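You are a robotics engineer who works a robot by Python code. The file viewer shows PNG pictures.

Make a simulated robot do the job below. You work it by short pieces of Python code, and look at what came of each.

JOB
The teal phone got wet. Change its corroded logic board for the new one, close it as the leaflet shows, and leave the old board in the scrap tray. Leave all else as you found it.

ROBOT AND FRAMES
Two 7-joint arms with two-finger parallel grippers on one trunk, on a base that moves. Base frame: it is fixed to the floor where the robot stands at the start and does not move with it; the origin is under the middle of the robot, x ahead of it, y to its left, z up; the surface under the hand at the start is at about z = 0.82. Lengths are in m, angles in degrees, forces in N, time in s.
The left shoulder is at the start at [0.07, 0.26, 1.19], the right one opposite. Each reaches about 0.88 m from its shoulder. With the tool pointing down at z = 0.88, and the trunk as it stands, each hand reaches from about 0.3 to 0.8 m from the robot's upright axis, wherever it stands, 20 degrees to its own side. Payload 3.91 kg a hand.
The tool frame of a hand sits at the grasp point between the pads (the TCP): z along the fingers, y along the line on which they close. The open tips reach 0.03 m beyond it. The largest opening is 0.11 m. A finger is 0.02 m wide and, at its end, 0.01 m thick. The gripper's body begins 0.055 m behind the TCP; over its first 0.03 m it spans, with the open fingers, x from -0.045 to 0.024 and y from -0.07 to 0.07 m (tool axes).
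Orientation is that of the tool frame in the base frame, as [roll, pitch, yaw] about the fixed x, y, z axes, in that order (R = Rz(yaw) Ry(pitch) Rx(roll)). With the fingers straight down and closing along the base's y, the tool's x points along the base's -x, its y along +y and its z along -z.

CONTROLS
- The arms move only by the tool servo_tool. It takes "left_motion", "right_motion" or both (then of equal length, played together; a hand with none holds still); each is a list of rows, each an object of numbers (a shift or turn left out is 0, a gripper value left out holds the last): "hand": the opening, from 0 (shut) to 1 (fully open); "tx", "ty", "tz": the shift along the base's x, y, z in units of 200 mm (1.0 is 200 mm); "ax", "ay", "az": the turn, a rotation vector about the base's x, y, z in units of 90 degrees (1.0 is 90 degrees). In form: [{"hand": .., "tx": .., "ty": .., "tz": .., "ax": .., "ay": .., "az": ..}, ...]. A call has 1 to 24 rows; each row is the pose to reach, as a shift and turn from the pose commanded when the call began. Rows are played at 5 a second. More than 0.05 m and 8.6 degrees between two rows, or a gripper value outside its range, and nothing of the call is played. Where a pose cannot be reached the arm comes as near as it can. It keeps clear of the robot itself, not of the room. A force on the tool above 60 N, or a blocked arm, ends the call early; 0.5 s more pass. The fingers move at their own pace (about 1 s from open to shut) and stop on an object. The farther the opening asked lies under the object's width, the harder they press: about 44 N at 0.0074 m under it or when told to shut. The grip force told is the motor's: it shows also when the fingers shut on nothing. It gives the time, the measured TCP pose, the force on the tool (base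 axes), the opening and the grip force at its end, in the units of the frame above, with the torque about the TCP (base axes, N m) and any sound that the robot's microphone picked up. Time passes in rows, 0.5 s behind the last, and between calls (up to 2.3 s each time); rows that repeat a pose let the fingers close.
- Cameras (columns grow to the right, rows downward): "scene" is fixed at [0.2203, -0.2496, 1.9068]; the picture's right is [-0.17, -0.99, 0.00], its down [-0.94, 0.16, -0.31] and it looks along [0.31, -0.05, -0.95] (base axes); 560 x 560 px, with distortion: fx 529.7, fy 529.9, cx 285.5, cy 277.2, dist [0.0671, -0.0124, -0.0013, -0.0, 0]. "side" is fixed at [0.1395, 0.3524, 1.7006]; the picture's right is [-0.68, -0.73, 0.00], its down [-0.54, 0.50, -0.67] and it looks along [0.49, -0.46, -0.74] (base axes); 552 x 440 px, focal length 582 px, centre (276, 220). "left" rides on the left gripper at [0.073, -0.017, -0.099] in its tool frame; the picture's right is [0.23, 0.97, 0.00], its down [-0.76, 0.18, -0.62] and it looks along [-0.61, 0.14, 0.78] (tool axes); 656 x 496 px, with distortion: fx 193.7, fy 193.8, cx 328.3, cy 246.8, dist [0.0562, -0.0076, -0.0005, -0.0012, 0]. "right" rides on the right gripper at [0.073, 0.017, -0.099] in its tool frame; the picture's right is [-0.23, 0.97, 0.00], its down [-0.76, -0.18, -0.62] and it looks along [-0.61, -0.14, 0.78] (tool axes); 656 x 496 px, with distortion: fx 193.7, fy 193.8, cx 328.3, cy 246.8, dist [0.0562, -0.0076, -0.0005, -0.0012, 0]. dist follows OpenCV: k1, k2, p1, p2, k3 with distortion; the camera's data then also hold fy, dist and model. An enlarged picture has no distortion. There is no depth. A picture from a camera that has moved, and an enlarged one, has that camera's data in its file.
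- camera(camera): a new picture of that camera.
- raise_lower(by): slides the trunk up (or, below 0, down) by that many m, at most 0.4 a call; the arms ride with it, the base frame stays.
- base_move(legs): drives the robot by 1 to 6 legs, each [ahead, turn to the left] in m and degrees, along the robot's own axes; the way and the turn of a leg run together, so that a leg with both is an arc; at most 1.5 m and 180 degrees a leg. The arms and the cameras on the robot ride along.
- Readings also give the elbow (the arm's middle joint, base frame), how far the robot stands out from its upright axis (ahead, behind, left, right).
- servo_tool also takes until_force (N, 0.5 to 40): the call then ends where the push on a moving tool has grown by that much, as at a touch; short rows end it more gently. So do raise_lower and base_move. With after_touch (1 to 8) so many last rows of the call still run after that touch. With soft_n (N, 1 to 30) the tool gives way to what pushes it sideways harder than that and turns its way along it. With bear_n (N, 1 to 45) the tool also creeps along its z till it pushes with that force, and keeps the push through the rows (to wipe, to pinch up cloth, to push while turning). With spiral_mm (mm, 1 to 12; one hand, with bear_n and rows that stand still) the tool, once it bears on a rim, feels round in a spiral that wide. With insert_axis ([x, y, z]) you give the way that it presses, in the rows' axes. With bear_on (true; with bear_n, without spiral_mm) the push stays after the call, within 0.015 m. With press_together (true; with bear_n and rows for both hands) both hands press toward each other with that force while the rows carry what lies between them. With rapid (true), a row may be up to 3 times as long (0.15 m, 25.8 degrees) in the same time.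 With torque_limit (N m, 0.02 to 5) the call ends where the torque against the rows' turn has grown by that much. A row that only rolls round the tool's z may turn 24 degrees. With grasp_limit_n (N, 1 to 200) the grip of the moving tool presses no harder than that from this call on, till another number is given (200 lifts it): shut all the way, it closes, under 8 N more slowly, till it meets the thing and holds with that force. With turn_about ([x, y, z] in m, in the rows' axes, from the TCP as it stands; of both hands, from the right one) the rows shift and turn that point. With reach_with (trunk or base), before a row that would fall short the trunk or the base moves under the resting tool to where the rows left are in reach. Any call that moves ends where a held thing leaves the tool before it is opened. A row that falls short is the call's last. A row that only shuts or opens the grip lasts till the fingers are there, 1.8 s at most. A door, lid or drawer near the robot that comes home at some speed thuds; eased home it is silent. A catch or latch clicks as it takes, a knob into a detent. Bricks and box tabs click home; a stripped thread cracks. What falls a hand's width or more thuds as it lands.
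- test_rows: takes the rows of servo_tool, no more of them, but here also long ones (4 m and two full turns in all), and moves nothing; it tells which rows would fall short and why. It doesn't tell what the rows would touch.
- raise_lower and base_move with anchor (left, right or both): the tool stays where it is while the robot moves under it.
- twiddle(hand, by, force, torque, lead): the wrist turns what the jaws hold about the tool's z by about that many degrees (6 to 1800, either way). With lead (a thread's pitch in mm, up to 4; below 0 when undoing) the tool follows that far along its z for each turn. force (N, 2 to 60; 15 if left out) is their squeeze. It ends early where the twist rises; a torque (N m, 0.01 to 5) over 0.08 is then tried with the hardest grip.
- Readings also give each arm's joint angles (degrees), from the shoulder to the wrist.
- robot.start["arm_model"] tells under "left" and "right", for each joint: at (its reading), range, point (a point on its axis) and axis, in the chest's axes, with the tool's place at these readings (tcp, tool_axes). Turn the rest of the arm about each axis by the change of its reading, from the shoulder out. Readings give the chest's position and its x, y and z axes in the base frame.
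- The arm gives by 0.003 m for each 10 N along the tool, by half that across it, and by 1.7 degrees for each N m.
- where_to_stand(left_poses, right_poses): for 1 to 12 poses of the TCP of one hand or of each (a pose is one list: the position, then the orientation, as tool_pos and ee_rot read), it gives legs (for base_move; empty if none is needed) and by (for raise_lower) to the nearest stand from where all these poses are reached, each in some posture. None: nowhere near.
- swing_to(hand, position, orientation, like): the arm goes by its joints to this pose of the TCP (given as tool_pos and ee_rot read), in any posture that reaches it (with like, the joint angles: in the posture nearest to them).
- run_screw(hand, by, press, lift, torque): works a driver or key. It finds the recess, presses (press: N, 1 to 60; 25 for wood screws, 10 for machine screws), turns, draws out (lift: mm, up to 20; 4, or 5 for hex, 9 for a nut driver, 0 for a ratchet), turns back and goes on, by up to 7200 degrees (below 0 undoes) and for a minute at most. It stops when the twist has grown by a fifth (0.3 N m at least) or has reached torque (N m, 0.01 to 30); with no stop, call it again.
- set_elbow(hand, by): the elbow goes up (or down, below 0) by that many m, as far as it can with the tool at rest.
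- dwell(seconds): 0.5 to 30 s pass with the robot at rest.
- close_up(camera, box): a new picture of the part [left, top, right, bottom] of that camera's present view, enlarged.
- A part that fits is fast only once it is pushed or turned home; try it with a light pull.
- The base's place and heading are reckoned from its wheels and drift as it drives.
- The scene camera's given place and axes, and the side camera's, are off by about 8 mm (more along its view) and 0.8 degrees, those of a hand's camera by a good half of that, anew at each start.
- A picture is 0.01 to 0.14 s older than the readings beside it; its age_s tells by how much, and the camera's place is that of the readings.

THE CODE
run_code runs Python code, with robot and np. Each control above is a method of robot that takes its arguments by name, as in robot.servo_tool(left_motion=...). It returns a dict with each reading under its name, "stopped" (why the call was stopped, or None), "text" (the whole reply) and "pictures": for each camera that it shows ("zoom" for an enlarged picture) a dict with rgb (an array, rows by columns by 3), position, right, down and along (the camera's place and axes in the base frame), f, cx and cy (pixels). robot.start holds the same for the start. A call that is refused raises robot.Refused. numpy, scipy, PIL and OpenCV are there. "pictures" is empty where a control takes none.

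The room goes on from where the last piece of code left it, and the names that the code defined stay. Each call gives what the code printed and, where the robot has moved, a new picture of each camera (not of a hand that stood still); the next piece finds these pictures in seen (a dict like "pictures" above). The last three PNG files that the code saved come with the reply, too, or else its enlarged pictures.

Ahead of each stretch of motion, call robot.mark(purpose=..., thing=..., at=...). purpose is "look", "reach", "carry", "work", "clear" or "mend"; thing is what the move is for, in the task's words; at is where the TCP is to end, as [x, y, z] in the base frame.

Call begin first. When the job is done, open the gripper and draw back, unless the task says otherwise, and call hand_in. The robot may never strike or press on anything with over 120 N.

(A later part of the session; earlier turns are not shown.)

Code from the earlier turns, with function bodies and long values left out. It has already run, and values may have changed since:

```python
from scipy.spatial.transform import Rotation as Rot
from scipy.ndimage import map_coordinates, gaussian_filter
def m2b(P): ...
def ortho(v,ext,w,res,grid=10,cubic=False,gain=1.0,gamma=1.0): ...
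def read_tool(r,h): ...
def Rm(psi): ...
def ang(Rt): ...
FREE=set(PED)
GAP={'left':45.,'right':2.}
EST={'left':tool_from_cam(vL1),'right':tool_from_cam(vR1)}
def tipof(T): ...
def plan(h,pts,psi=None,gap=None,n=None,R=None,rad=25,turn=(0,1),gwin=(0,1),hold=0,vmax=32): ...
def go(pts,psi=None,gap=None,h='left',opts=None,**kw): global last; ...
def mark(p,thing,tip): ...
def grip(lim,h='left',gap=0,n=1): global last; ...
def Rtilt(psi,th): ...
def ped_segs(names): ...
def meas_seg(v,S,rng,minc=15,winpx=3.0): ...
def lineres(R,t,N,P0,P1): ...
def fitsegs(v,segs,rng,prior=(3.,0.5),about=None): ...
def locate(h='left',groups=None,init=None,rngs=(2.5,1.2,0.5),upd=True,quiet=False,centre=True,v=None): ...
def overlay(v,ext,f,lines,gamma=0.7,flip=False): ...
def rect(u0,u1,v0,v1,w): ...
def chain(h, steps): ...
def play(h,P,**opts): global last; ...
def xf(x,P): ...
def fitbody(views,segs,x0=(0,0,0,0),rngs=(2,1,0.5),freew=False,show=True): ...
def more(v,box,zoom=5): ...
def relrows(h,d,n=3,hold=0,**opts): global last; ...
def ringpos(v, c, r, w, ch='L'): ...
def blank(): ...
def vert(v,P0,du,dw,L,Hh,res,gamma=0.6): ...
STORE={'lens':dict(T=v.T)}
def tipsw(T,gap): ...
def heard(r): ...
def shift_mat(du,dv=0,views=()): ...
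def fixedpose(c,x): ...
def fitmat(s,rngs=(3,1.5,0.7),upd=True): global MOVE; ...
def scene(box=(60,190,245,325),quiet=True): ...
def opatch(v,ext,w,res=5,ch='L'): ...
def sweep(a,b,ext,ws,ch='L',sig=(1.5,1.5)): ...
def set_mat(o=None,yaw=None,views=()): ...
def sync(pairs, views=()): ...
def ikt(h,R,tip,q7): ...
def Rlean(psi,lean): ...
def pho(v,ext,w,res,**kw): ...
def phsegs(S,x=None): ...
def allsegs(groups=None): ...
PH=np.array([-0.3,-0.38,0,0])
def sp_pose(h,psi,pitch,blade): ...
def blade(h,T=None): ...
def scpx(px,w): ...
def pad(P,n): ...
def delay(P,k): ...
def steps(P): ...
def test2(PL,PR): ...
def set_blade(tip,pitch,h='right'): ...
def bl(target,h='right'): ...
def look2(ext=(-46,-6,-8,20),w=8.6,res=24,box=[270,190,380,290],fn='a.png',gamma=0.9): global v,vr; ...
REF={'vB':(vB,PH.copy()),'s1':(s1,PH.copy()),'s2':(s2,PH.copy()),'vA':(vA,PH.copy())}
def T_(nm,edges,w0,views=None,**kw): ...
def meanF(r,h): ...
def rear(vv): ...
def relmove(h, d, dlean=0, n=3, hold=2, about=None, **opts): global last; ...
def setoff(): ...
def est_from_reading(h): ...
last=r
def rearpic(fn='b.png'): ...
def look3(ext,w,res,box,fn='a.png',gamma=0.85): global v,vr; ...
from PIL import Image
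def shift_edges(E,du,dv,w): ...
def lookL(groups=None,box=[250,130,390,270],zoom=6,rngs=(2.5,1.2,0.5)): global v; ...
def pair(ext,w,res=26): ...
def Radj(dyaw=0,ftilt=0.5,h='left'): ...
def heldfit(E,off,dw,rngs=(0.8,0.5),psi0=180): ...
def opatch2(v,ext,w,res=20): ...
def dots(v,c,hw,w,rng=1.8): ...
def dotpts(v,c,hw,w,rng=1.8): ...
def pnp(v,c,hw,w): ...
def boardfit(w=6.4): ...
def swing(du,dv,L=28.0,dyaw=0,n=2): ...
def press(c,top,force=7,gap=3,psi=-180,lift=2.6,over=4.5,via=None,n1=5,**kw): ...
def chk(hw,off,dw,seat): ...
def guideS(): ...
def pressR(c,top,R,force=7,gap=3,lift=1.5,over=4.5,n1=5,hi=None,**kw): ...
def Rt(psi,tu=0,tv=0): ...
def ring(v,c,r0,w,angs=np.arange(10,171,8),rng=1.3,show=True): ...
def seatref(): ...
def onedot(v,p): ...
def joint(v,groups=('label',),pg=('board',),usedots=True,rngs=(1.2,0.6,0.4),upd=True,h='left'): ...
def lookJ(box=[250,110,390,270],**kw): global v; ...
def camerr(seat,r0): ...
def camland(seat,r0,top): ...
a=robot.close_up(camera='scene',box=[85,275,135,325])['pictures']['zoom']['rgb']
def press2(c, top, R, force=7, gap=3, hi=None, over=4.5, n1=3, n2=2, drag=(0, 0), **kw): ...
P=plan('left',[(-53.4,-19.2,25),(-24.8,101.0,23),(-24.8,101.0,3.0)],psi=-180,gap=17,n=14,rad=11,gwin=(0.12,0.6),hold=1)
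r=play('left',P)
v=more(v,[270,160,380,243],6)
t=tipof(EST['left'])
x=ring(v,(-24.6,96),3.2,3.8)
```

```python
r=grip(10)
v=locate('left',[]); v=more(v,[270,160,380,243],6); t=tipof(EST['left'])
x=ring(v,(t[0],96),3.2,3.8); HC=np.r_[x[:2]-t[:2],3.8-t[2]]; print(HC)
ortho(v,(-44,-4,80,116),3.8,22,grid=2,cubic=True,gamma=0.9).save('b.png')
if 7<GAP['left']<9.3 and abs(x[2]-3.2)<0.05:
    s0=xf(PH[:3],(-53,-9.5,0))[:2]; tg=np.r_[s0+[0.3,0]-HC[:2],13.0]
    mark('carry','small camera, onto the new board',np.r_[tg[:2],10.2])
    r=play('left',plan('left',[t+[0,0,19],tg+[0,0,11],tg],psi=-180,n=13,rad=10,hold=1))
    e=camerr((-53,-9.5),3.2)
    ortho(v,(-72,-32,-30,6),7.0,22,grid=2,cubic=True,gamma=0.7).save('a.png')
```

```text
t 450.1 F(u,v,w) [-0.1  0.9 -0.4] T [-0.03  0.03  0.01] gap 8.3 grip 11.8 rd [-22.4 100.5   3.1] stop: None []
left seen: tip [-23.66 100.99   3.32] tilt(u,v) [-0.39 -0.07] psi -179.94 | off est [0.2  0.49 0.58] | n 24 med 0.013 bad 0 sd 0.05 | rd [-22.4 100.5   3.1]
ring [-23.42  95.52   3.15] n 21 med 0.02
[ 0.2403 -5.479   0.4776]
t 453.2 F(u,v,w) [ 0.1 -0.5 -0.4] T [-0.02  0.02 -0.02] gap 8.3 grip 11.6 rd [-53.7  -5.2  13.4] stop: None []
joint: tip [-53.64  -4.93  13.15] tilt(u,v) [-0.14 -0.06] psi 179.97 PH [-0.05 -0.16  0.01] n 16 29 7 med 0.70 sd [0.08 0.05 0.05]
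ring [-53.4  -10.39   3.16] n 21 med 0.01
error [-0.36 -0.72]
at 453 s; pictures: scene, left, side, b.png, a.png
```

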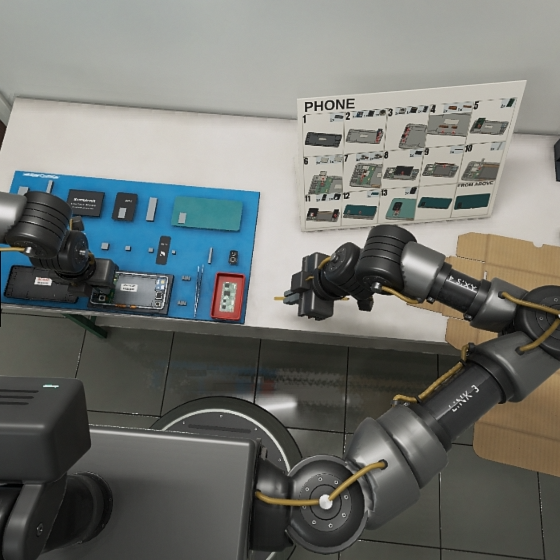

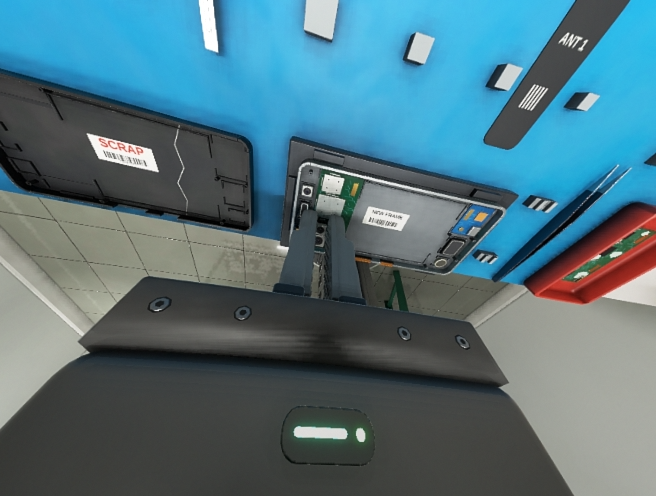

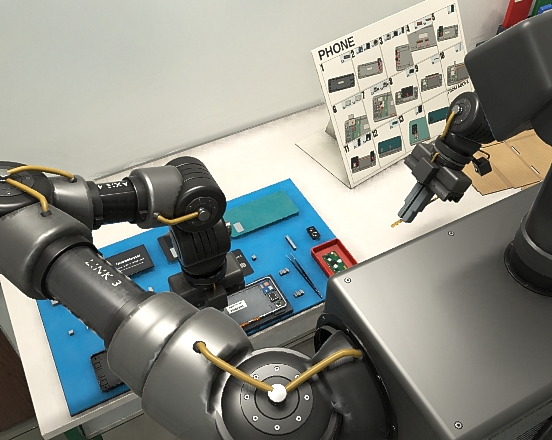

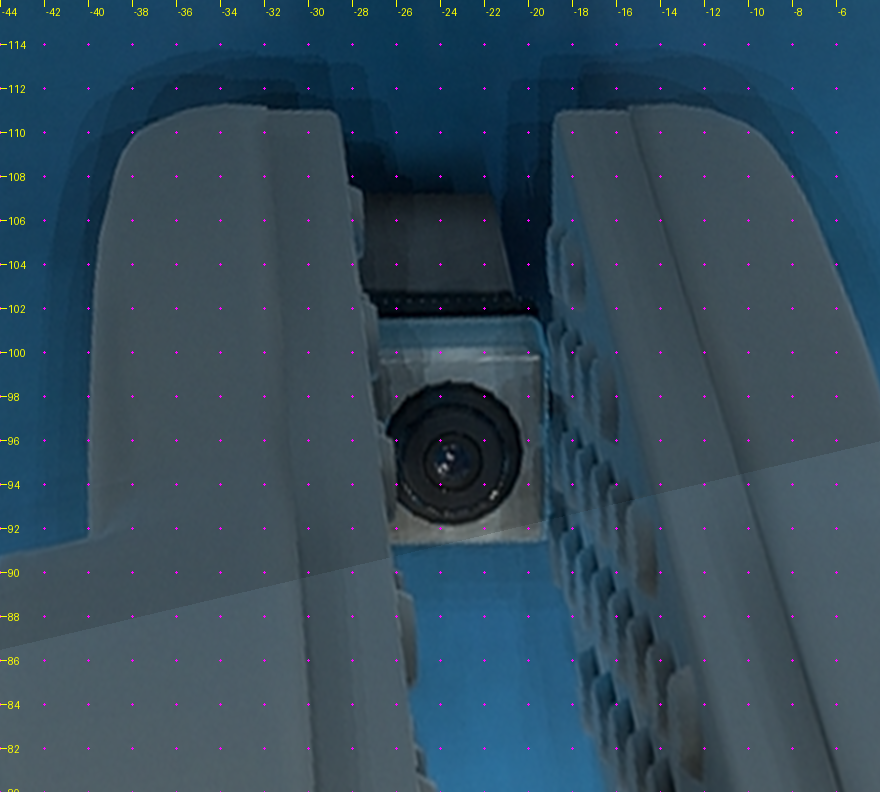

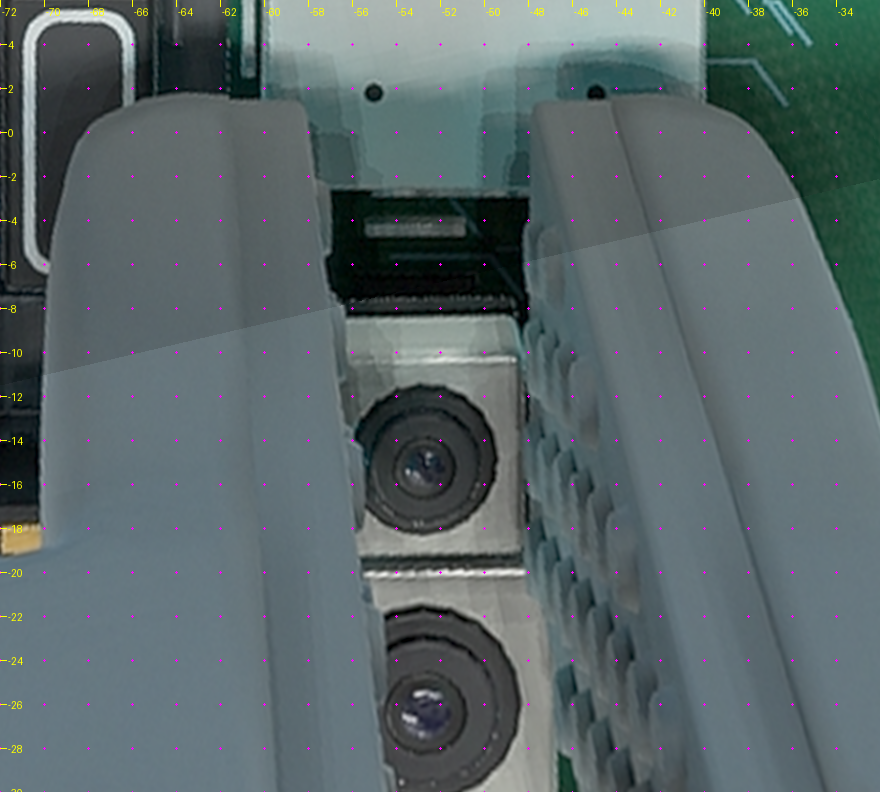

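```python
FREE.add('shS')
HC=np.array([0.24,-5.3,0.78]); t=tipof(EST['left'])
r=go([t+[0.65,0.45,-2.45]],n=3,hold=1); print(heard(r))
e=camerr((-53,-9.5),3.2); print('bottom error about',e+[0,0.3])
v=more(v,[295,195,350,237],6)
ortho(v,(-64,-42,-20,2),6.9,40,grid=1,cubic=True,gamma=0.45).save('a.png')
```

```text
t 454.2 F(u,v,w) [ 0.5 -0.4 -0.1] T [ 0.    0.   -0.04] gap 8.3 grip 12.1 rd [-52.8  -4.5   9.1] stop: None []
[]
joint: tip [-53.39  -4.55   9.29] tilt(u,v) [0.25 0.01] psi 179.94 PH [ 0.01 -0.25 -0.03] n 20 28 7 med 0.79 sd [0.04 0.03 0.04]
ring [-53.2   -9.79   3.14] n 21 med 0.018
error [-0.2  -0.07]
bottom error about [-0.2048  0.2319]
at 454 s; pictures: scene, left, side, a.png
```

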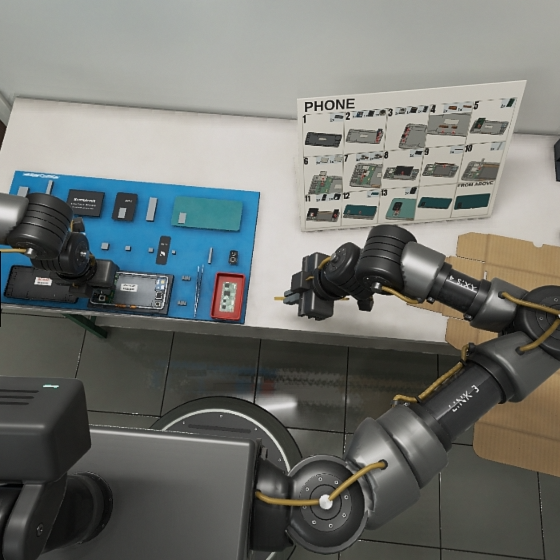

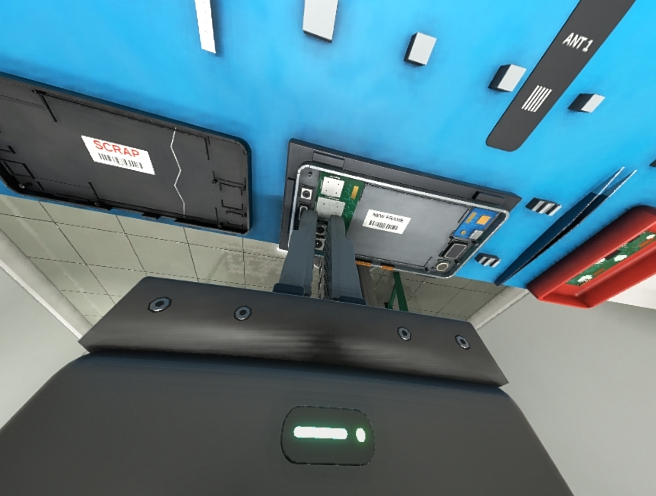

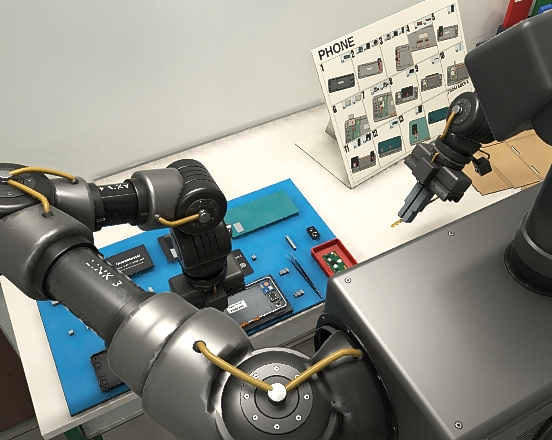

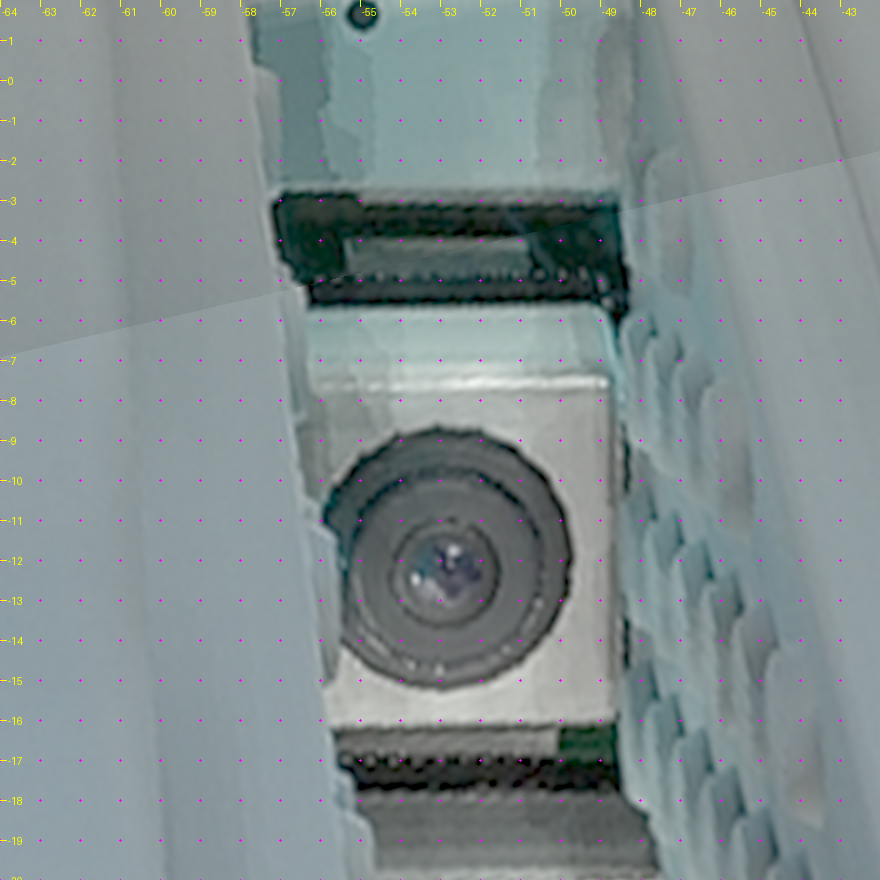

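```python
r=grip(200,'left',12.4); print(heard(r)); camland((-53,-9.5),3.2,10.2)
x=ring(v,xf(PH[:3],(-53,-23,0))[:2],4.26,10.6,angs=np.arange(20,161,8)); print('large',x[:2]-xf(PH[:3],(-53,-23,0))[:2])
v=more(v,[295,195,350,237],6)
ortho(v,(-64,-42,-20,2),6.9,40,grid=1,cubic=True,gamma=0.45).save('a.png')
a=robot.close_up(camera='scene',box=[85,270,135,320])['pictures']['zoom']['rgb']; Image.fromarray(np.asarray(a).astype(np.uint8)).save('c.png')
```

```text
t 454.8 F(u,v,w) [-0.8 -0.1 -0.1] T [-0.02 -0.01 -0.02] gap 12.2 grip 0.1 rd [-52.   -4.9   9.3] stop: None []
[]
joint: tip [-53.26  -4.35  10.07] tilt(u,v) [0.25 0.01] psi 179.93 PH [ 0.02 -0.24 -0.02] n 20 29 7 med 0.72 sd [0.04 0.03 0.04]
ring [-52.88  -9.72   3.19] n 21 med 0.002
landed [0.11 0.  ]
ring [-53.04 -23.27   4.25] n 18 med 0.024
large [-0.0511 -0.0406]
at 455 s; pictures: scene, left, side, a.png, c.png
```

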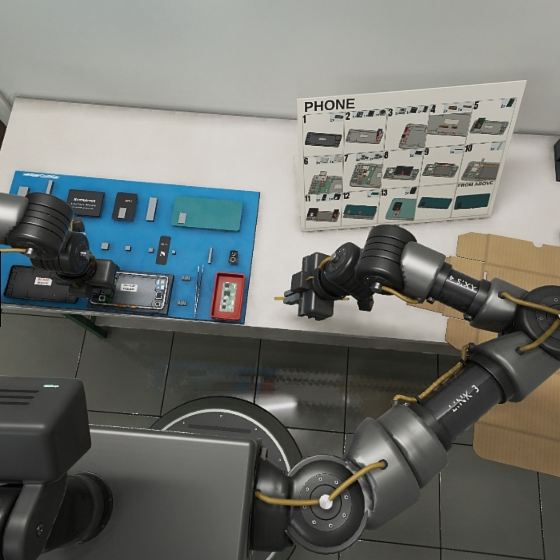

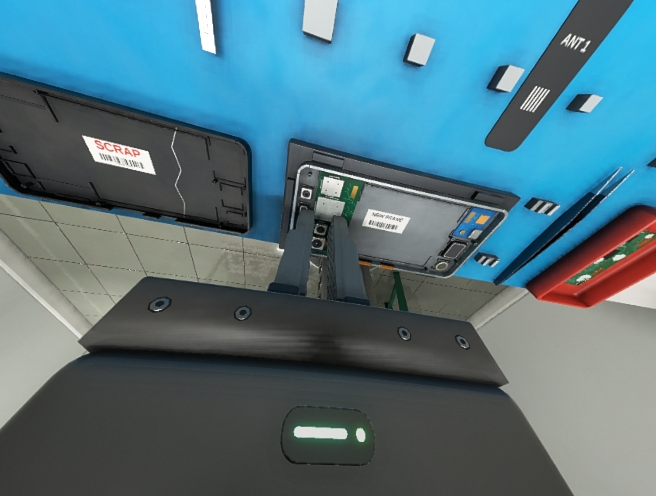

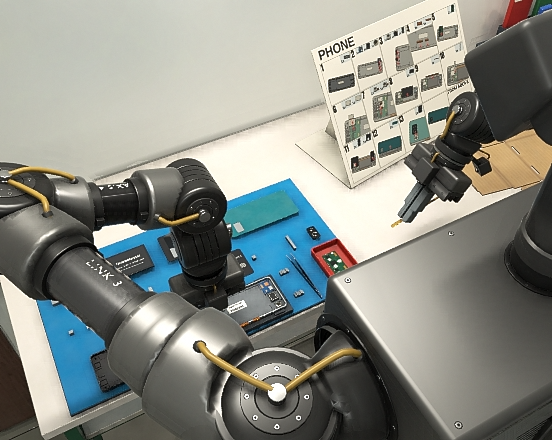

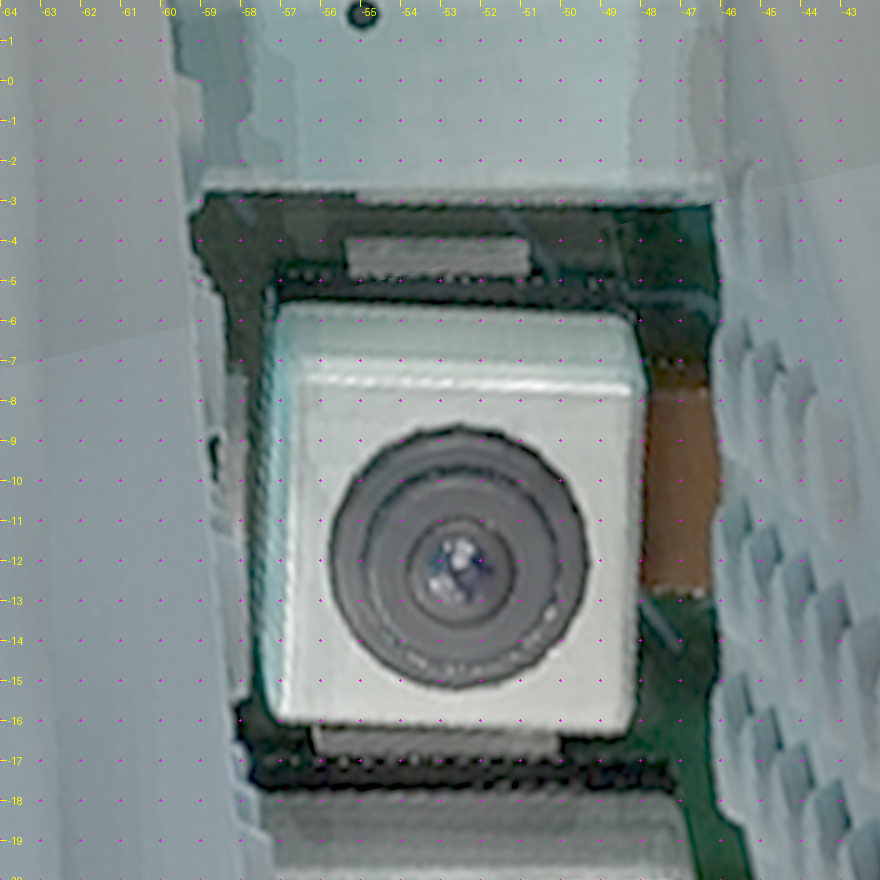

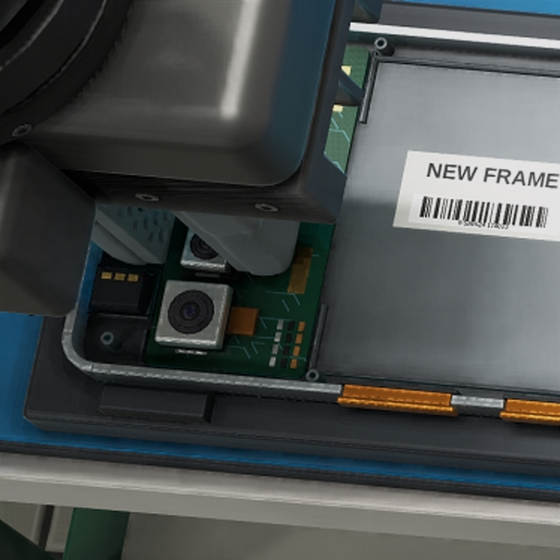

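```python
mark('work','small camera, press home',(-53,-4.5,11.3))
r=press2((-52.9,-4.3),10.7,Rm(-180),force=6,gap=4.0,hi=13.8)
lookJ(); ortho(v,(-76,-26,-38,12),10.2,16,grid=2,cubic=True,gamma=0.8).save('a.png')
print(STORE['bat'],STORE['flex'],STORE['brk'])
```

```text
t 457.4 F(u,v,w) [-0.2  1.4  0.9] T [0.01 0.01 0.01] gap 4.5 grip 0.0 rd [-51.8  -2.6  12.4] stop: stopped in row 10 (left hand): the force on the tool changed by as much as was asked; the commanded pose now lies on the row's line, as far along as the tool got ['heard: snap', "stopped in row 10 (left hand): the force on the tool changed by as much as was asked; the commanded pose now lies on the row's line, as far along as the tool got"]
['heard: snap']
joint: tip [-52.92  -2.72  11.59] tilt(u,v) [-0.25 -0.  ] psi 179.92 PH [ 0.03 -0.27 -0.02] n 21 29 6 med 0.73 sd [0.04 0.03 0.04]
(array([[-0.9955,  0.0005, -0.0949],
       [ 0.0004,  1.    ,  0.0006],
       [ 0.0949,  0.0006, -0.9955]]), array([-133.1479,  192.6847,   31.593 ])) (array([[-0.9941,  0.0027, -0.1082],
       [ 0.0021,  1.    ,  0.0056],
       [ 0.1082,  0.0054, -0.9941]]), array([-194.4511,   95.6617,   26.9734])) (array([[-1.    , -0.0026,  0.0035],
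       [-0.0025,  1.    ,  0.0064],
       [-0.0035,  0.0064, -1.    ]]), array([-126.1881,   96.1849,   29.844 ]))
at 457 s; pictures: scene, left, side, a.png
```

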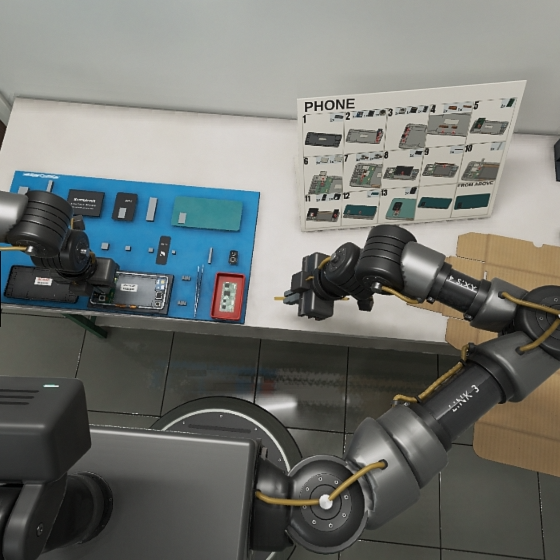

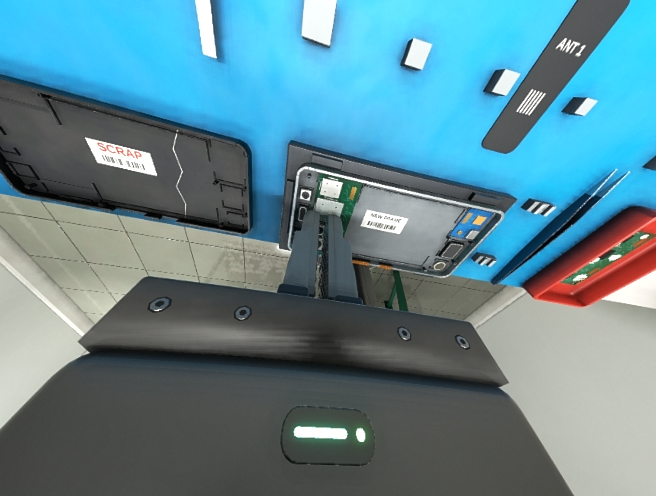

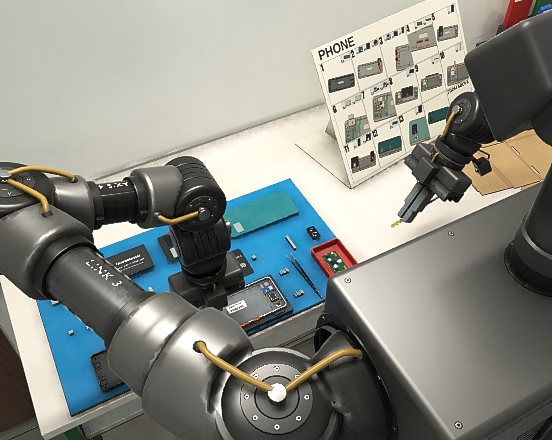

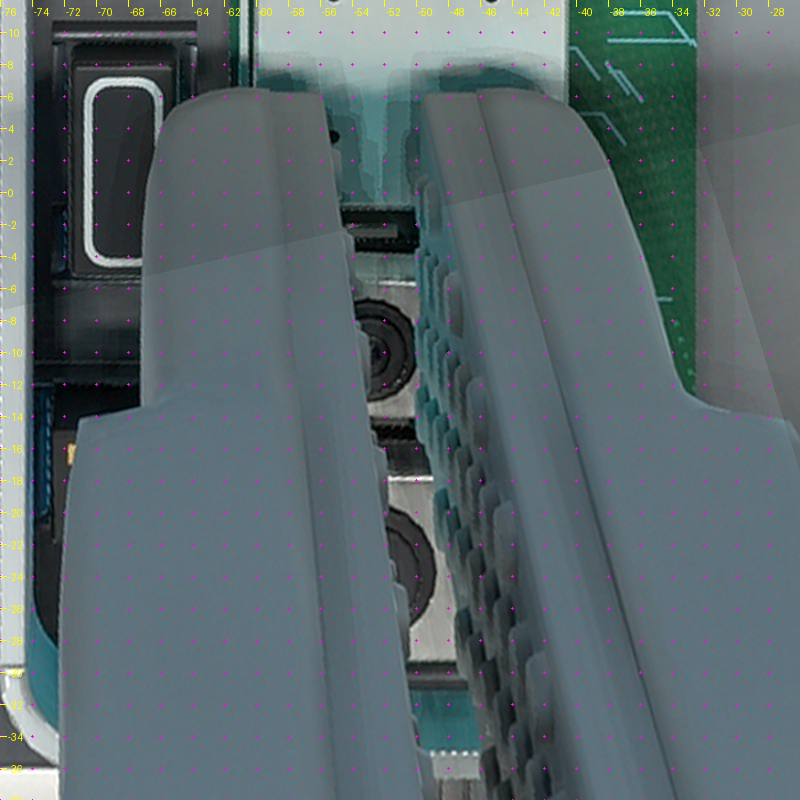

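```python
GL=['label','mat','rim','fstand']
mark('reach','battery',(-139,192.7,3.2))
P=plan('left',[(-52.9,-2.7,30),(-139,192.7,30),(-139,192.7,6.5)],psi=-90,gap=68,n=21,rad=16,turn=(0.04,0.92),gwin=(0.1,0.6),hold=1)
print(steps(P))
r=play('left',P)
v=locate('left',['fstand']); v=more(v,[200,110,460,310],4)
ortho(v,(-200,-90,150,235),4.35,9,grid=5,cubic=True,gamma=0.7).save('a.png')
ortho(REF['vD'][0],(-50,60,-42,43),8.9,9,grid=5,cubic=True,gamma=0.7).save('b.png')
```

```text
(22, np.float64(16.6), np.float64(6.96))
t 461.9 F(u,v,w) [-0.4  0.7  0.7] T [-0.01  0.01 -0.02] gap 67.4 grip 0.1 rd [-137.3  192.4    7.1] stop: None []
left seen: tip [-137.93  192.76    6.54] tilt(u,v) [-0.05 -0.63] psi -90.02 | off est [1.07 0.06 0.04] | n 8 med 0.002 bad 0 sd 0.32 | rd [-137.3  192.4    7.1]
at 462 s; pictures: scene, left, side, a.png, b.png
```

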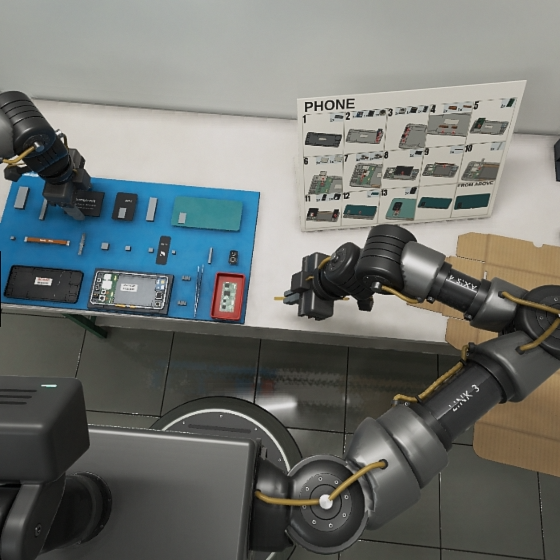

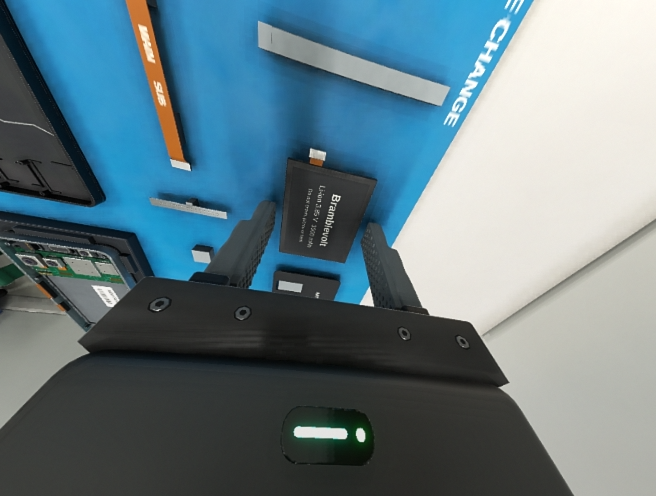

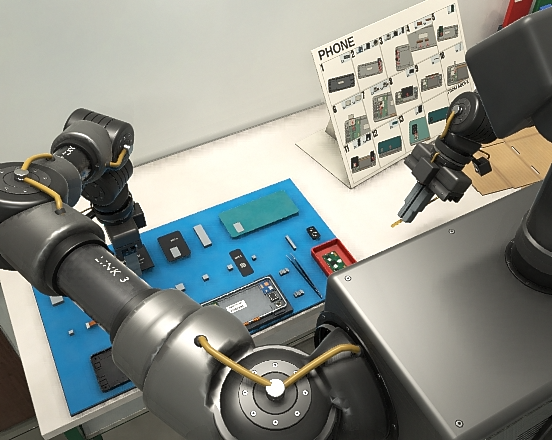

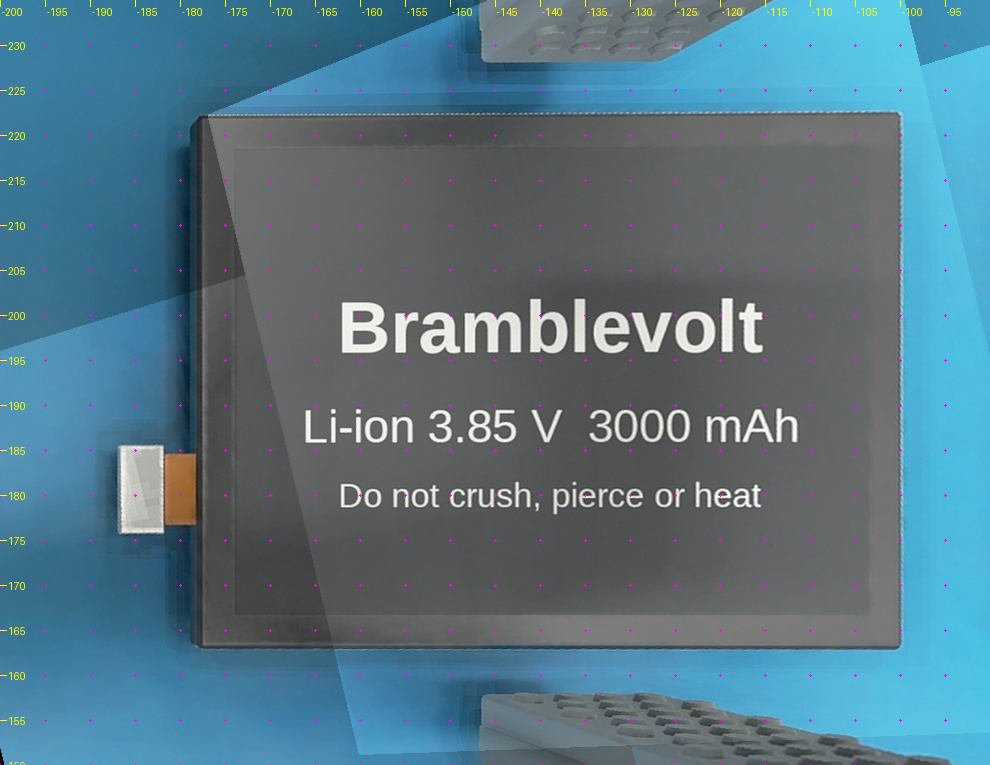

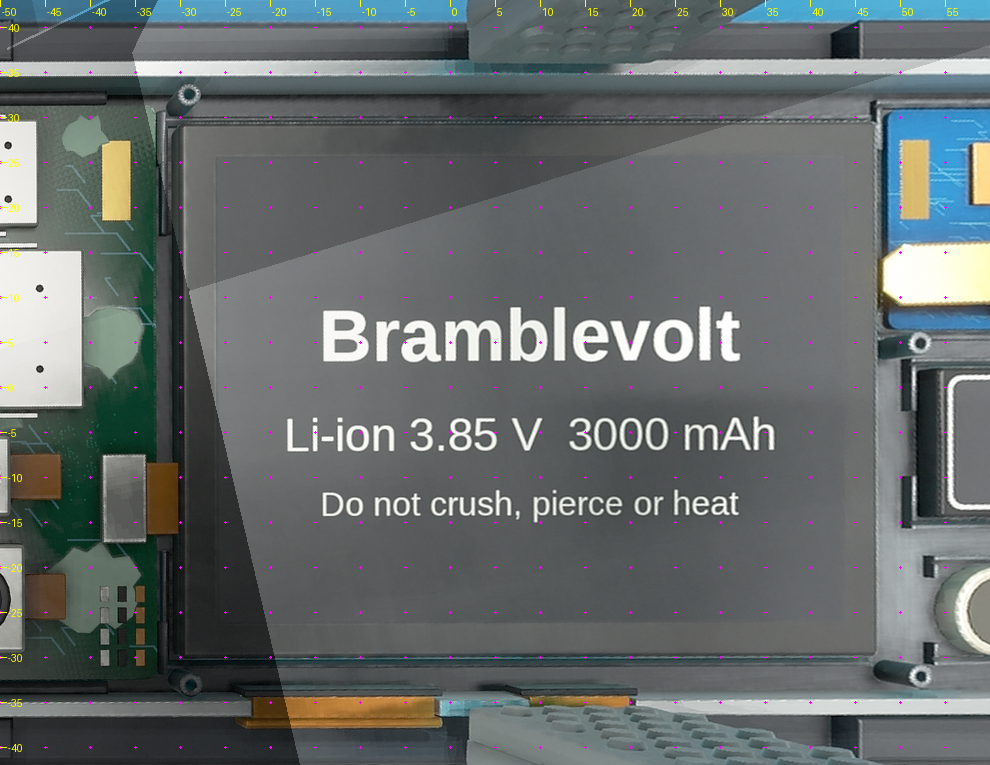

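```python
def hp(L,res): 
    a=gaussian_filter(L,0.18*res)-gaussian_filter(L,1.5*res); return a/np.sqrt(gaussian_filter(a*a,3*res)+25)
def mktpl(ref,ext,w,c,res=6):
    vv,p=ref; a=np.arange(ext[0],ext[1],1/res); b=np.arange(ext[2],ext[3],1/res); A,B=np.meshgrid(a,b); P=np.stack([A,B,np.full_like(A,w)],-1)
    L=np.nan_to_num(vv.samp(vv.norm(m2b(xf(np.array(p[:3]),P))))).mean(-1); return dict(P=P-[c[0],c[1],w],I=hp(L,res),res=res)
def tplfit(v,T,x0,show=True,search=3.0):
    res=T['res']
    def img(x): return hp(np.nan_to_num(v.samp(v.norm(m2b(T['P']@Rot.from_rotvec(np.radians(x[3:])).as_matrix().T+x[:3])))).mean(-1),res)
    x=np.array(x0,float); I=img(x)
    from scipy.signal import fftconvolve
    C=fftconvolve(I,T['I'][::-1,::-1],'same'); cy,cx=np.array(C.shape)//2; k=int(search*res); k=min(k,cy-1,cx-1); S_=C[cy-k:cy+k+1,cx-k:cx+k+1]; j=np.unravel_index(np.argmax(S_),S_.shape); x[0]+=(j[1]-k)/res; x[1]+=(j[0]-k)/res
    for sg in (2.0,0.01):
        tg=gaussian_filter(T['I'],sg)
        for it in range(4):
            f0=gaussian_filter(img(x),sg); J=np.stack([((gaussian_filter(img(x+d*0.05),sg)-gaussian_filter(img(x-d*0.05),sg))/0.1).ravel() for d in np.eye(6)],1)
            x=x-np.linalg.solve(J.T@J+np.diag([1,1,5,5,5,1]),J.T@(f0-tg).ravel())
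    f0=img(x); cc=(f0*T['I']).sum()/np.sqrt((f0**2).sum()*(T['I']**2).sum())
    if show: print('tpl',np.round(x,2),'cc %.2f'%cc)
    return x
TB=mktpl(REF['vD'],(-20,39,-16,11),8.9,(9.4,0))
for k in ('vC','vD'):
    p=REF[k][1]; x=tplfit(REF[k][0],TB,[9.4+p[0],p[1],8.9,0,0,p[2]]); print(k,'seat',np.round(xf(np.array(p[:3]),(9.4,0,0)),2),p[2])
x=tplfit(v,TB,[-138.3,192.7,4.35,0,0,0.2]); print(tipof(EST['left']))
```

```text
tpl [ 9.47 -0.42  9.09 -0.07 -0.07 -0.03] cc 0.99
vC seat [ 9.63 -0.33  0.  ] 0.06589040588308846
tpl [ 8.81 -0.26  8.9  -0.   -0.    0.15] cc 1.00
vD seat [ 8.81 -0.26  0.  ] 0.14843953301798068
tpl [-139.05  192.66    4.49    0.02   -0.91    0.02] cc 1.00
[-137.9346  192.7565    6.5383]
at 462 s; pictures: none, as the robot has not moved
```

```python
r=go([tipof(EST['left'])+[-0.9,-0.05,-3.25]],gap=64.5,n=3,hold=1)
v=locate('left',['fstand']); v=more(v,[250,150,390,280],6); x=tplfit(v,TB,[-139,192.7,4.45,0,-0.5,0]); t=tipof(EST['left']); print(x[:3]-t)
if 0.6<x[2]-t[2]<2.0:
    r=grip(24)
    v=locate('left',['fstand']); v=more(v,[250,150,390,280],6); x=tplfit(v,TB,[-139,192.7,4.45,0,-0.5,0]); t=tipof(EST['left']); print(x[:3]-t)
ortho(v,(-200,-90,150,235),4.35,7,grid=5,cubic=True,gamma=0.7).save('a.png')
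```

```text
t 463.6 F(u,v,w) [ 0.5  0.8 -0.1] T [-0.02 -0.01 -0.02] gap 64.6 grip 0.1 rd [-139.6  191.7    4.1] stop: None []
left seen: tip [-138.7   192.37    3.26] tilt(u,v) [-0.02 -0.72] psi -90.01 | off est [ 0.13 -0.34 -0.03] | n 8 med 0.003 bad 0 sd 0.30 | rd [-139.6  191.7    4.1]
tpl [-139.05  192.68    4.49    0.07   -0.91    0.02] cc 1.00
[-0.3485  0.3172  1.2294]
t 464.4 F(u,v,w) [-0.3 -0.2  0.8] T [-0.02 -0.02  0.  ] gap 59.1 grip 20.5 rd [-139.6  192.     3.9] stop: None []
left seen: tip [-138.68  192.1     3.47] tilt(u,v) [ 0.74 -0.88] psi -90.07 | off est [ 0.02 -0.27  0.21] | n 9 med 0.006 bad 0 sd 0.21 | rd [-139.6  192.     3.9]
tpl [-139.04  192.08    4.87    0.83   -1.06   -0.05] cc 1.00
[-0.3585 -0.0151  1.4078]
at 464 s; pictures: scene, left, side, a.png
```

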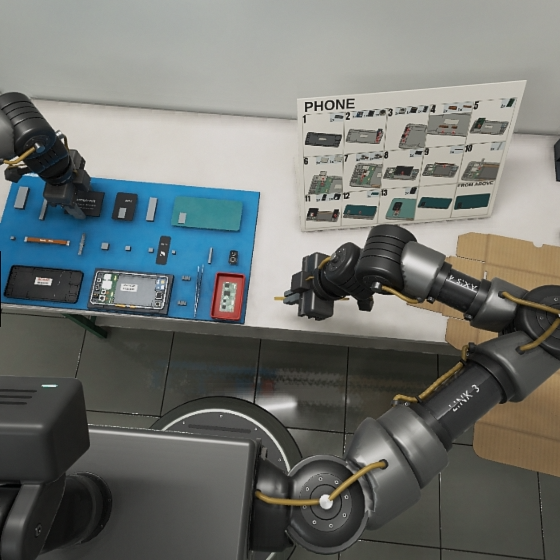

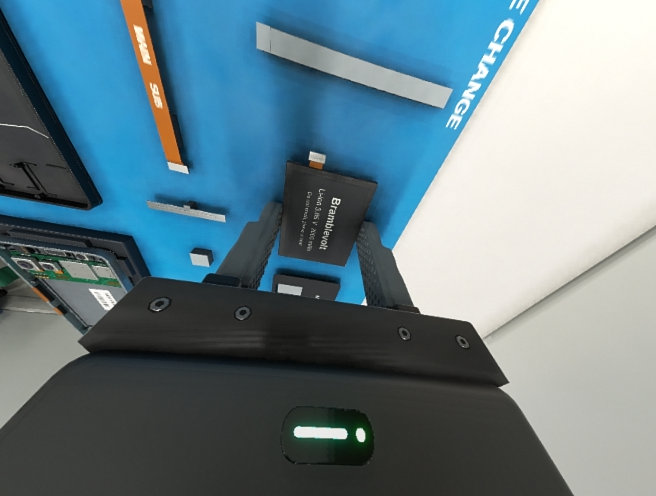

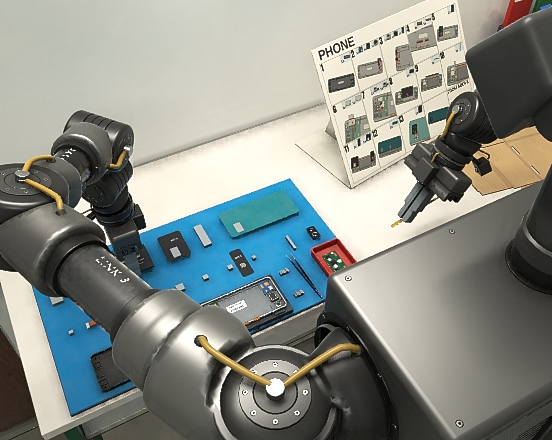

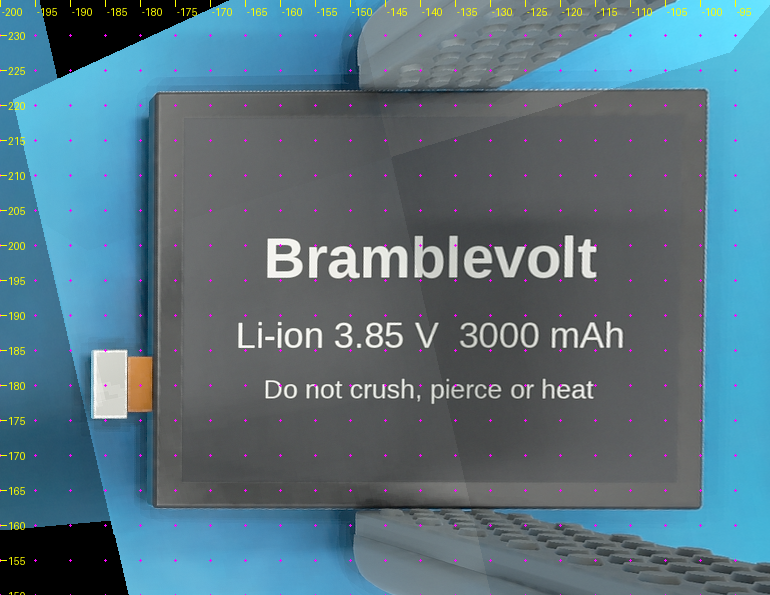

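```python
import inspect
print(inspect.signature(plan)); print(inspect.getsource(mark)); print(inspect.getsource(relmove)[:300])
s=scene()
ortho(s,(-300,240,-70,240),0,2.4,grid=20,gamma=0.8).save('a.png')
vD,pD=REF['vD']; ortho(vD,(-80,80,-42,42),8.9,8,gamma=0.7).save('b.png'); print(pD)
vB,pB=REF['vB']; ortho(vB,(-80,80,-42,42),8.9,8,gamma=0.7).save('c.png'); print(pB)
```

```text
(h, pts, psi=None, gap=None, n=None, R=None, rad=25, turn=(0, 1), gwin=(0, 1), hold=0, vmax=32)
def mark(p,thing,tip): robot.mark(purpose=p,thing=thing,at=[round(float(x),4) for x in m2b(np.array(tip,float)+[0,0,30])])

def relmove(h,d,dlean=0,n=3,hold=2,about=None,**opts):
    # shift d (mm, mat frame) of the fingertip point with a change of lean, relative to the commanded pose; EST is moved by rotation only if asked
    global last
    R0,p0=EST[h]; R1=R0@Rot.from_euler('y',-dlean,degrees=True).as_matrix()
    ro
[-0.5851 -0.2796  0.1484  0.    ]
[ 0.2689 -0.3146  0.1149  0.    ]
at 464 s; pictures: a.png, b.png, c.png
```

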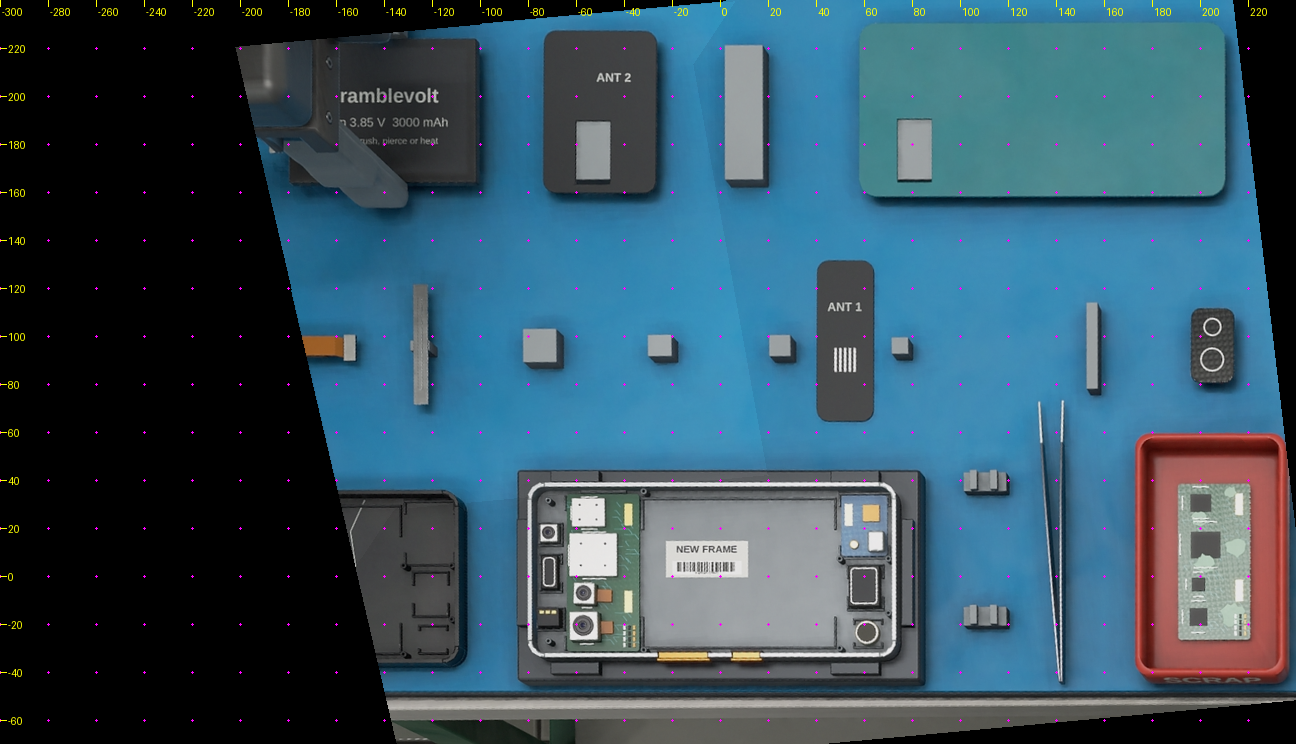

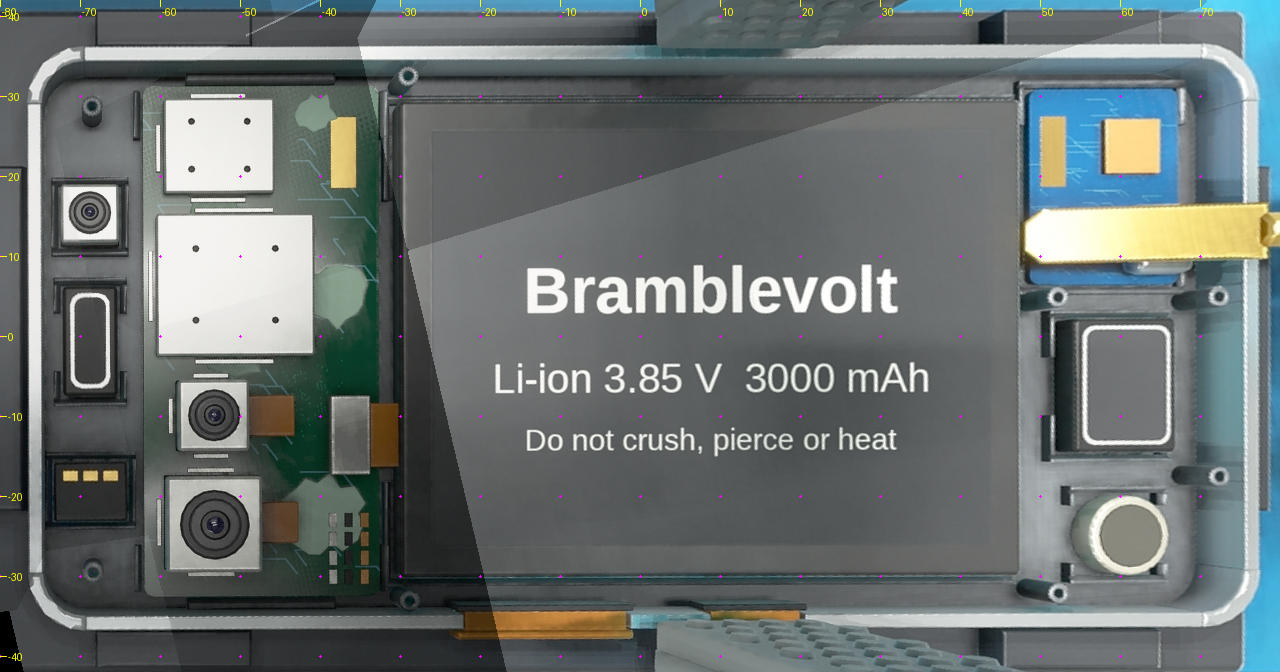

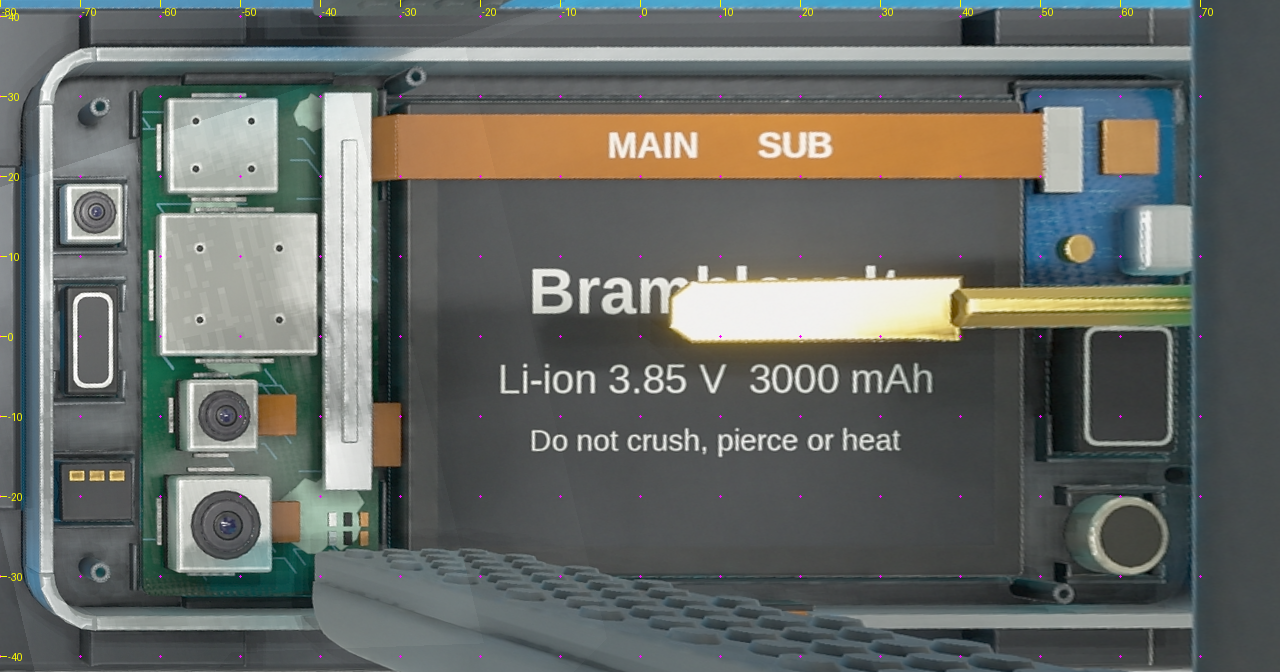

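```python
t=tipof(EST['left']); print(t, ang(EST['left'][0]), ang(read_tool(last,'left')[0]))
tg=xf(PH[:3],(9.4,0,0))+[0.36,0,16]
mark('carry','battery',[tg[0],tg[1],11.5])
P=plan('left',[(t[0],t[1],34),(tg[0],tg[1],34),tg],rad=22,n=17,hold=1); print(steps(P))
r=play('left',P)
EST['left']=(Rm(-90),tg-30*Rm(-90)[:,2])
FREE.add('bat')
v=lookJ()
tp=tipof(EST['left']); xb=tplfit(v,TB,[tp[0]-0.36,tp[1],tp[2]+1.3,0,0,0])
ortho(v,(-80,80,-42,42),xb[2],8,gamma=0.7).save('a.png')
```

```text
[-138.6821  192.0976    3.4663] [  0.7375  -0.8819 -90.0677] [ -0.1001   0.0999 -89.952 ]
(18, np.float64(23.3), np.float64(0.0))
t 468.2 F(u,v,w) [-1.  -0.4  0.4] T [ 0.02  0.02 -0.03] gap 59.1 grip 21.4 rd [ 9.8 -1.2 15.4] stop: None []
joint: tip [ 8.66 -1.43 14.86] tilt(u,v) [-0.16  0.07] psi -90.06 PH [ 0.21 -0.23  0.03] n 22 30 8 med 0.55 sd [0.06 0.05 0.06]
tpl [ 8.33 -1.44 16.25 -0.06 -0.13 -0.04] cc 0.99
at 468 s; pictures: scene, left, side, a.png
```

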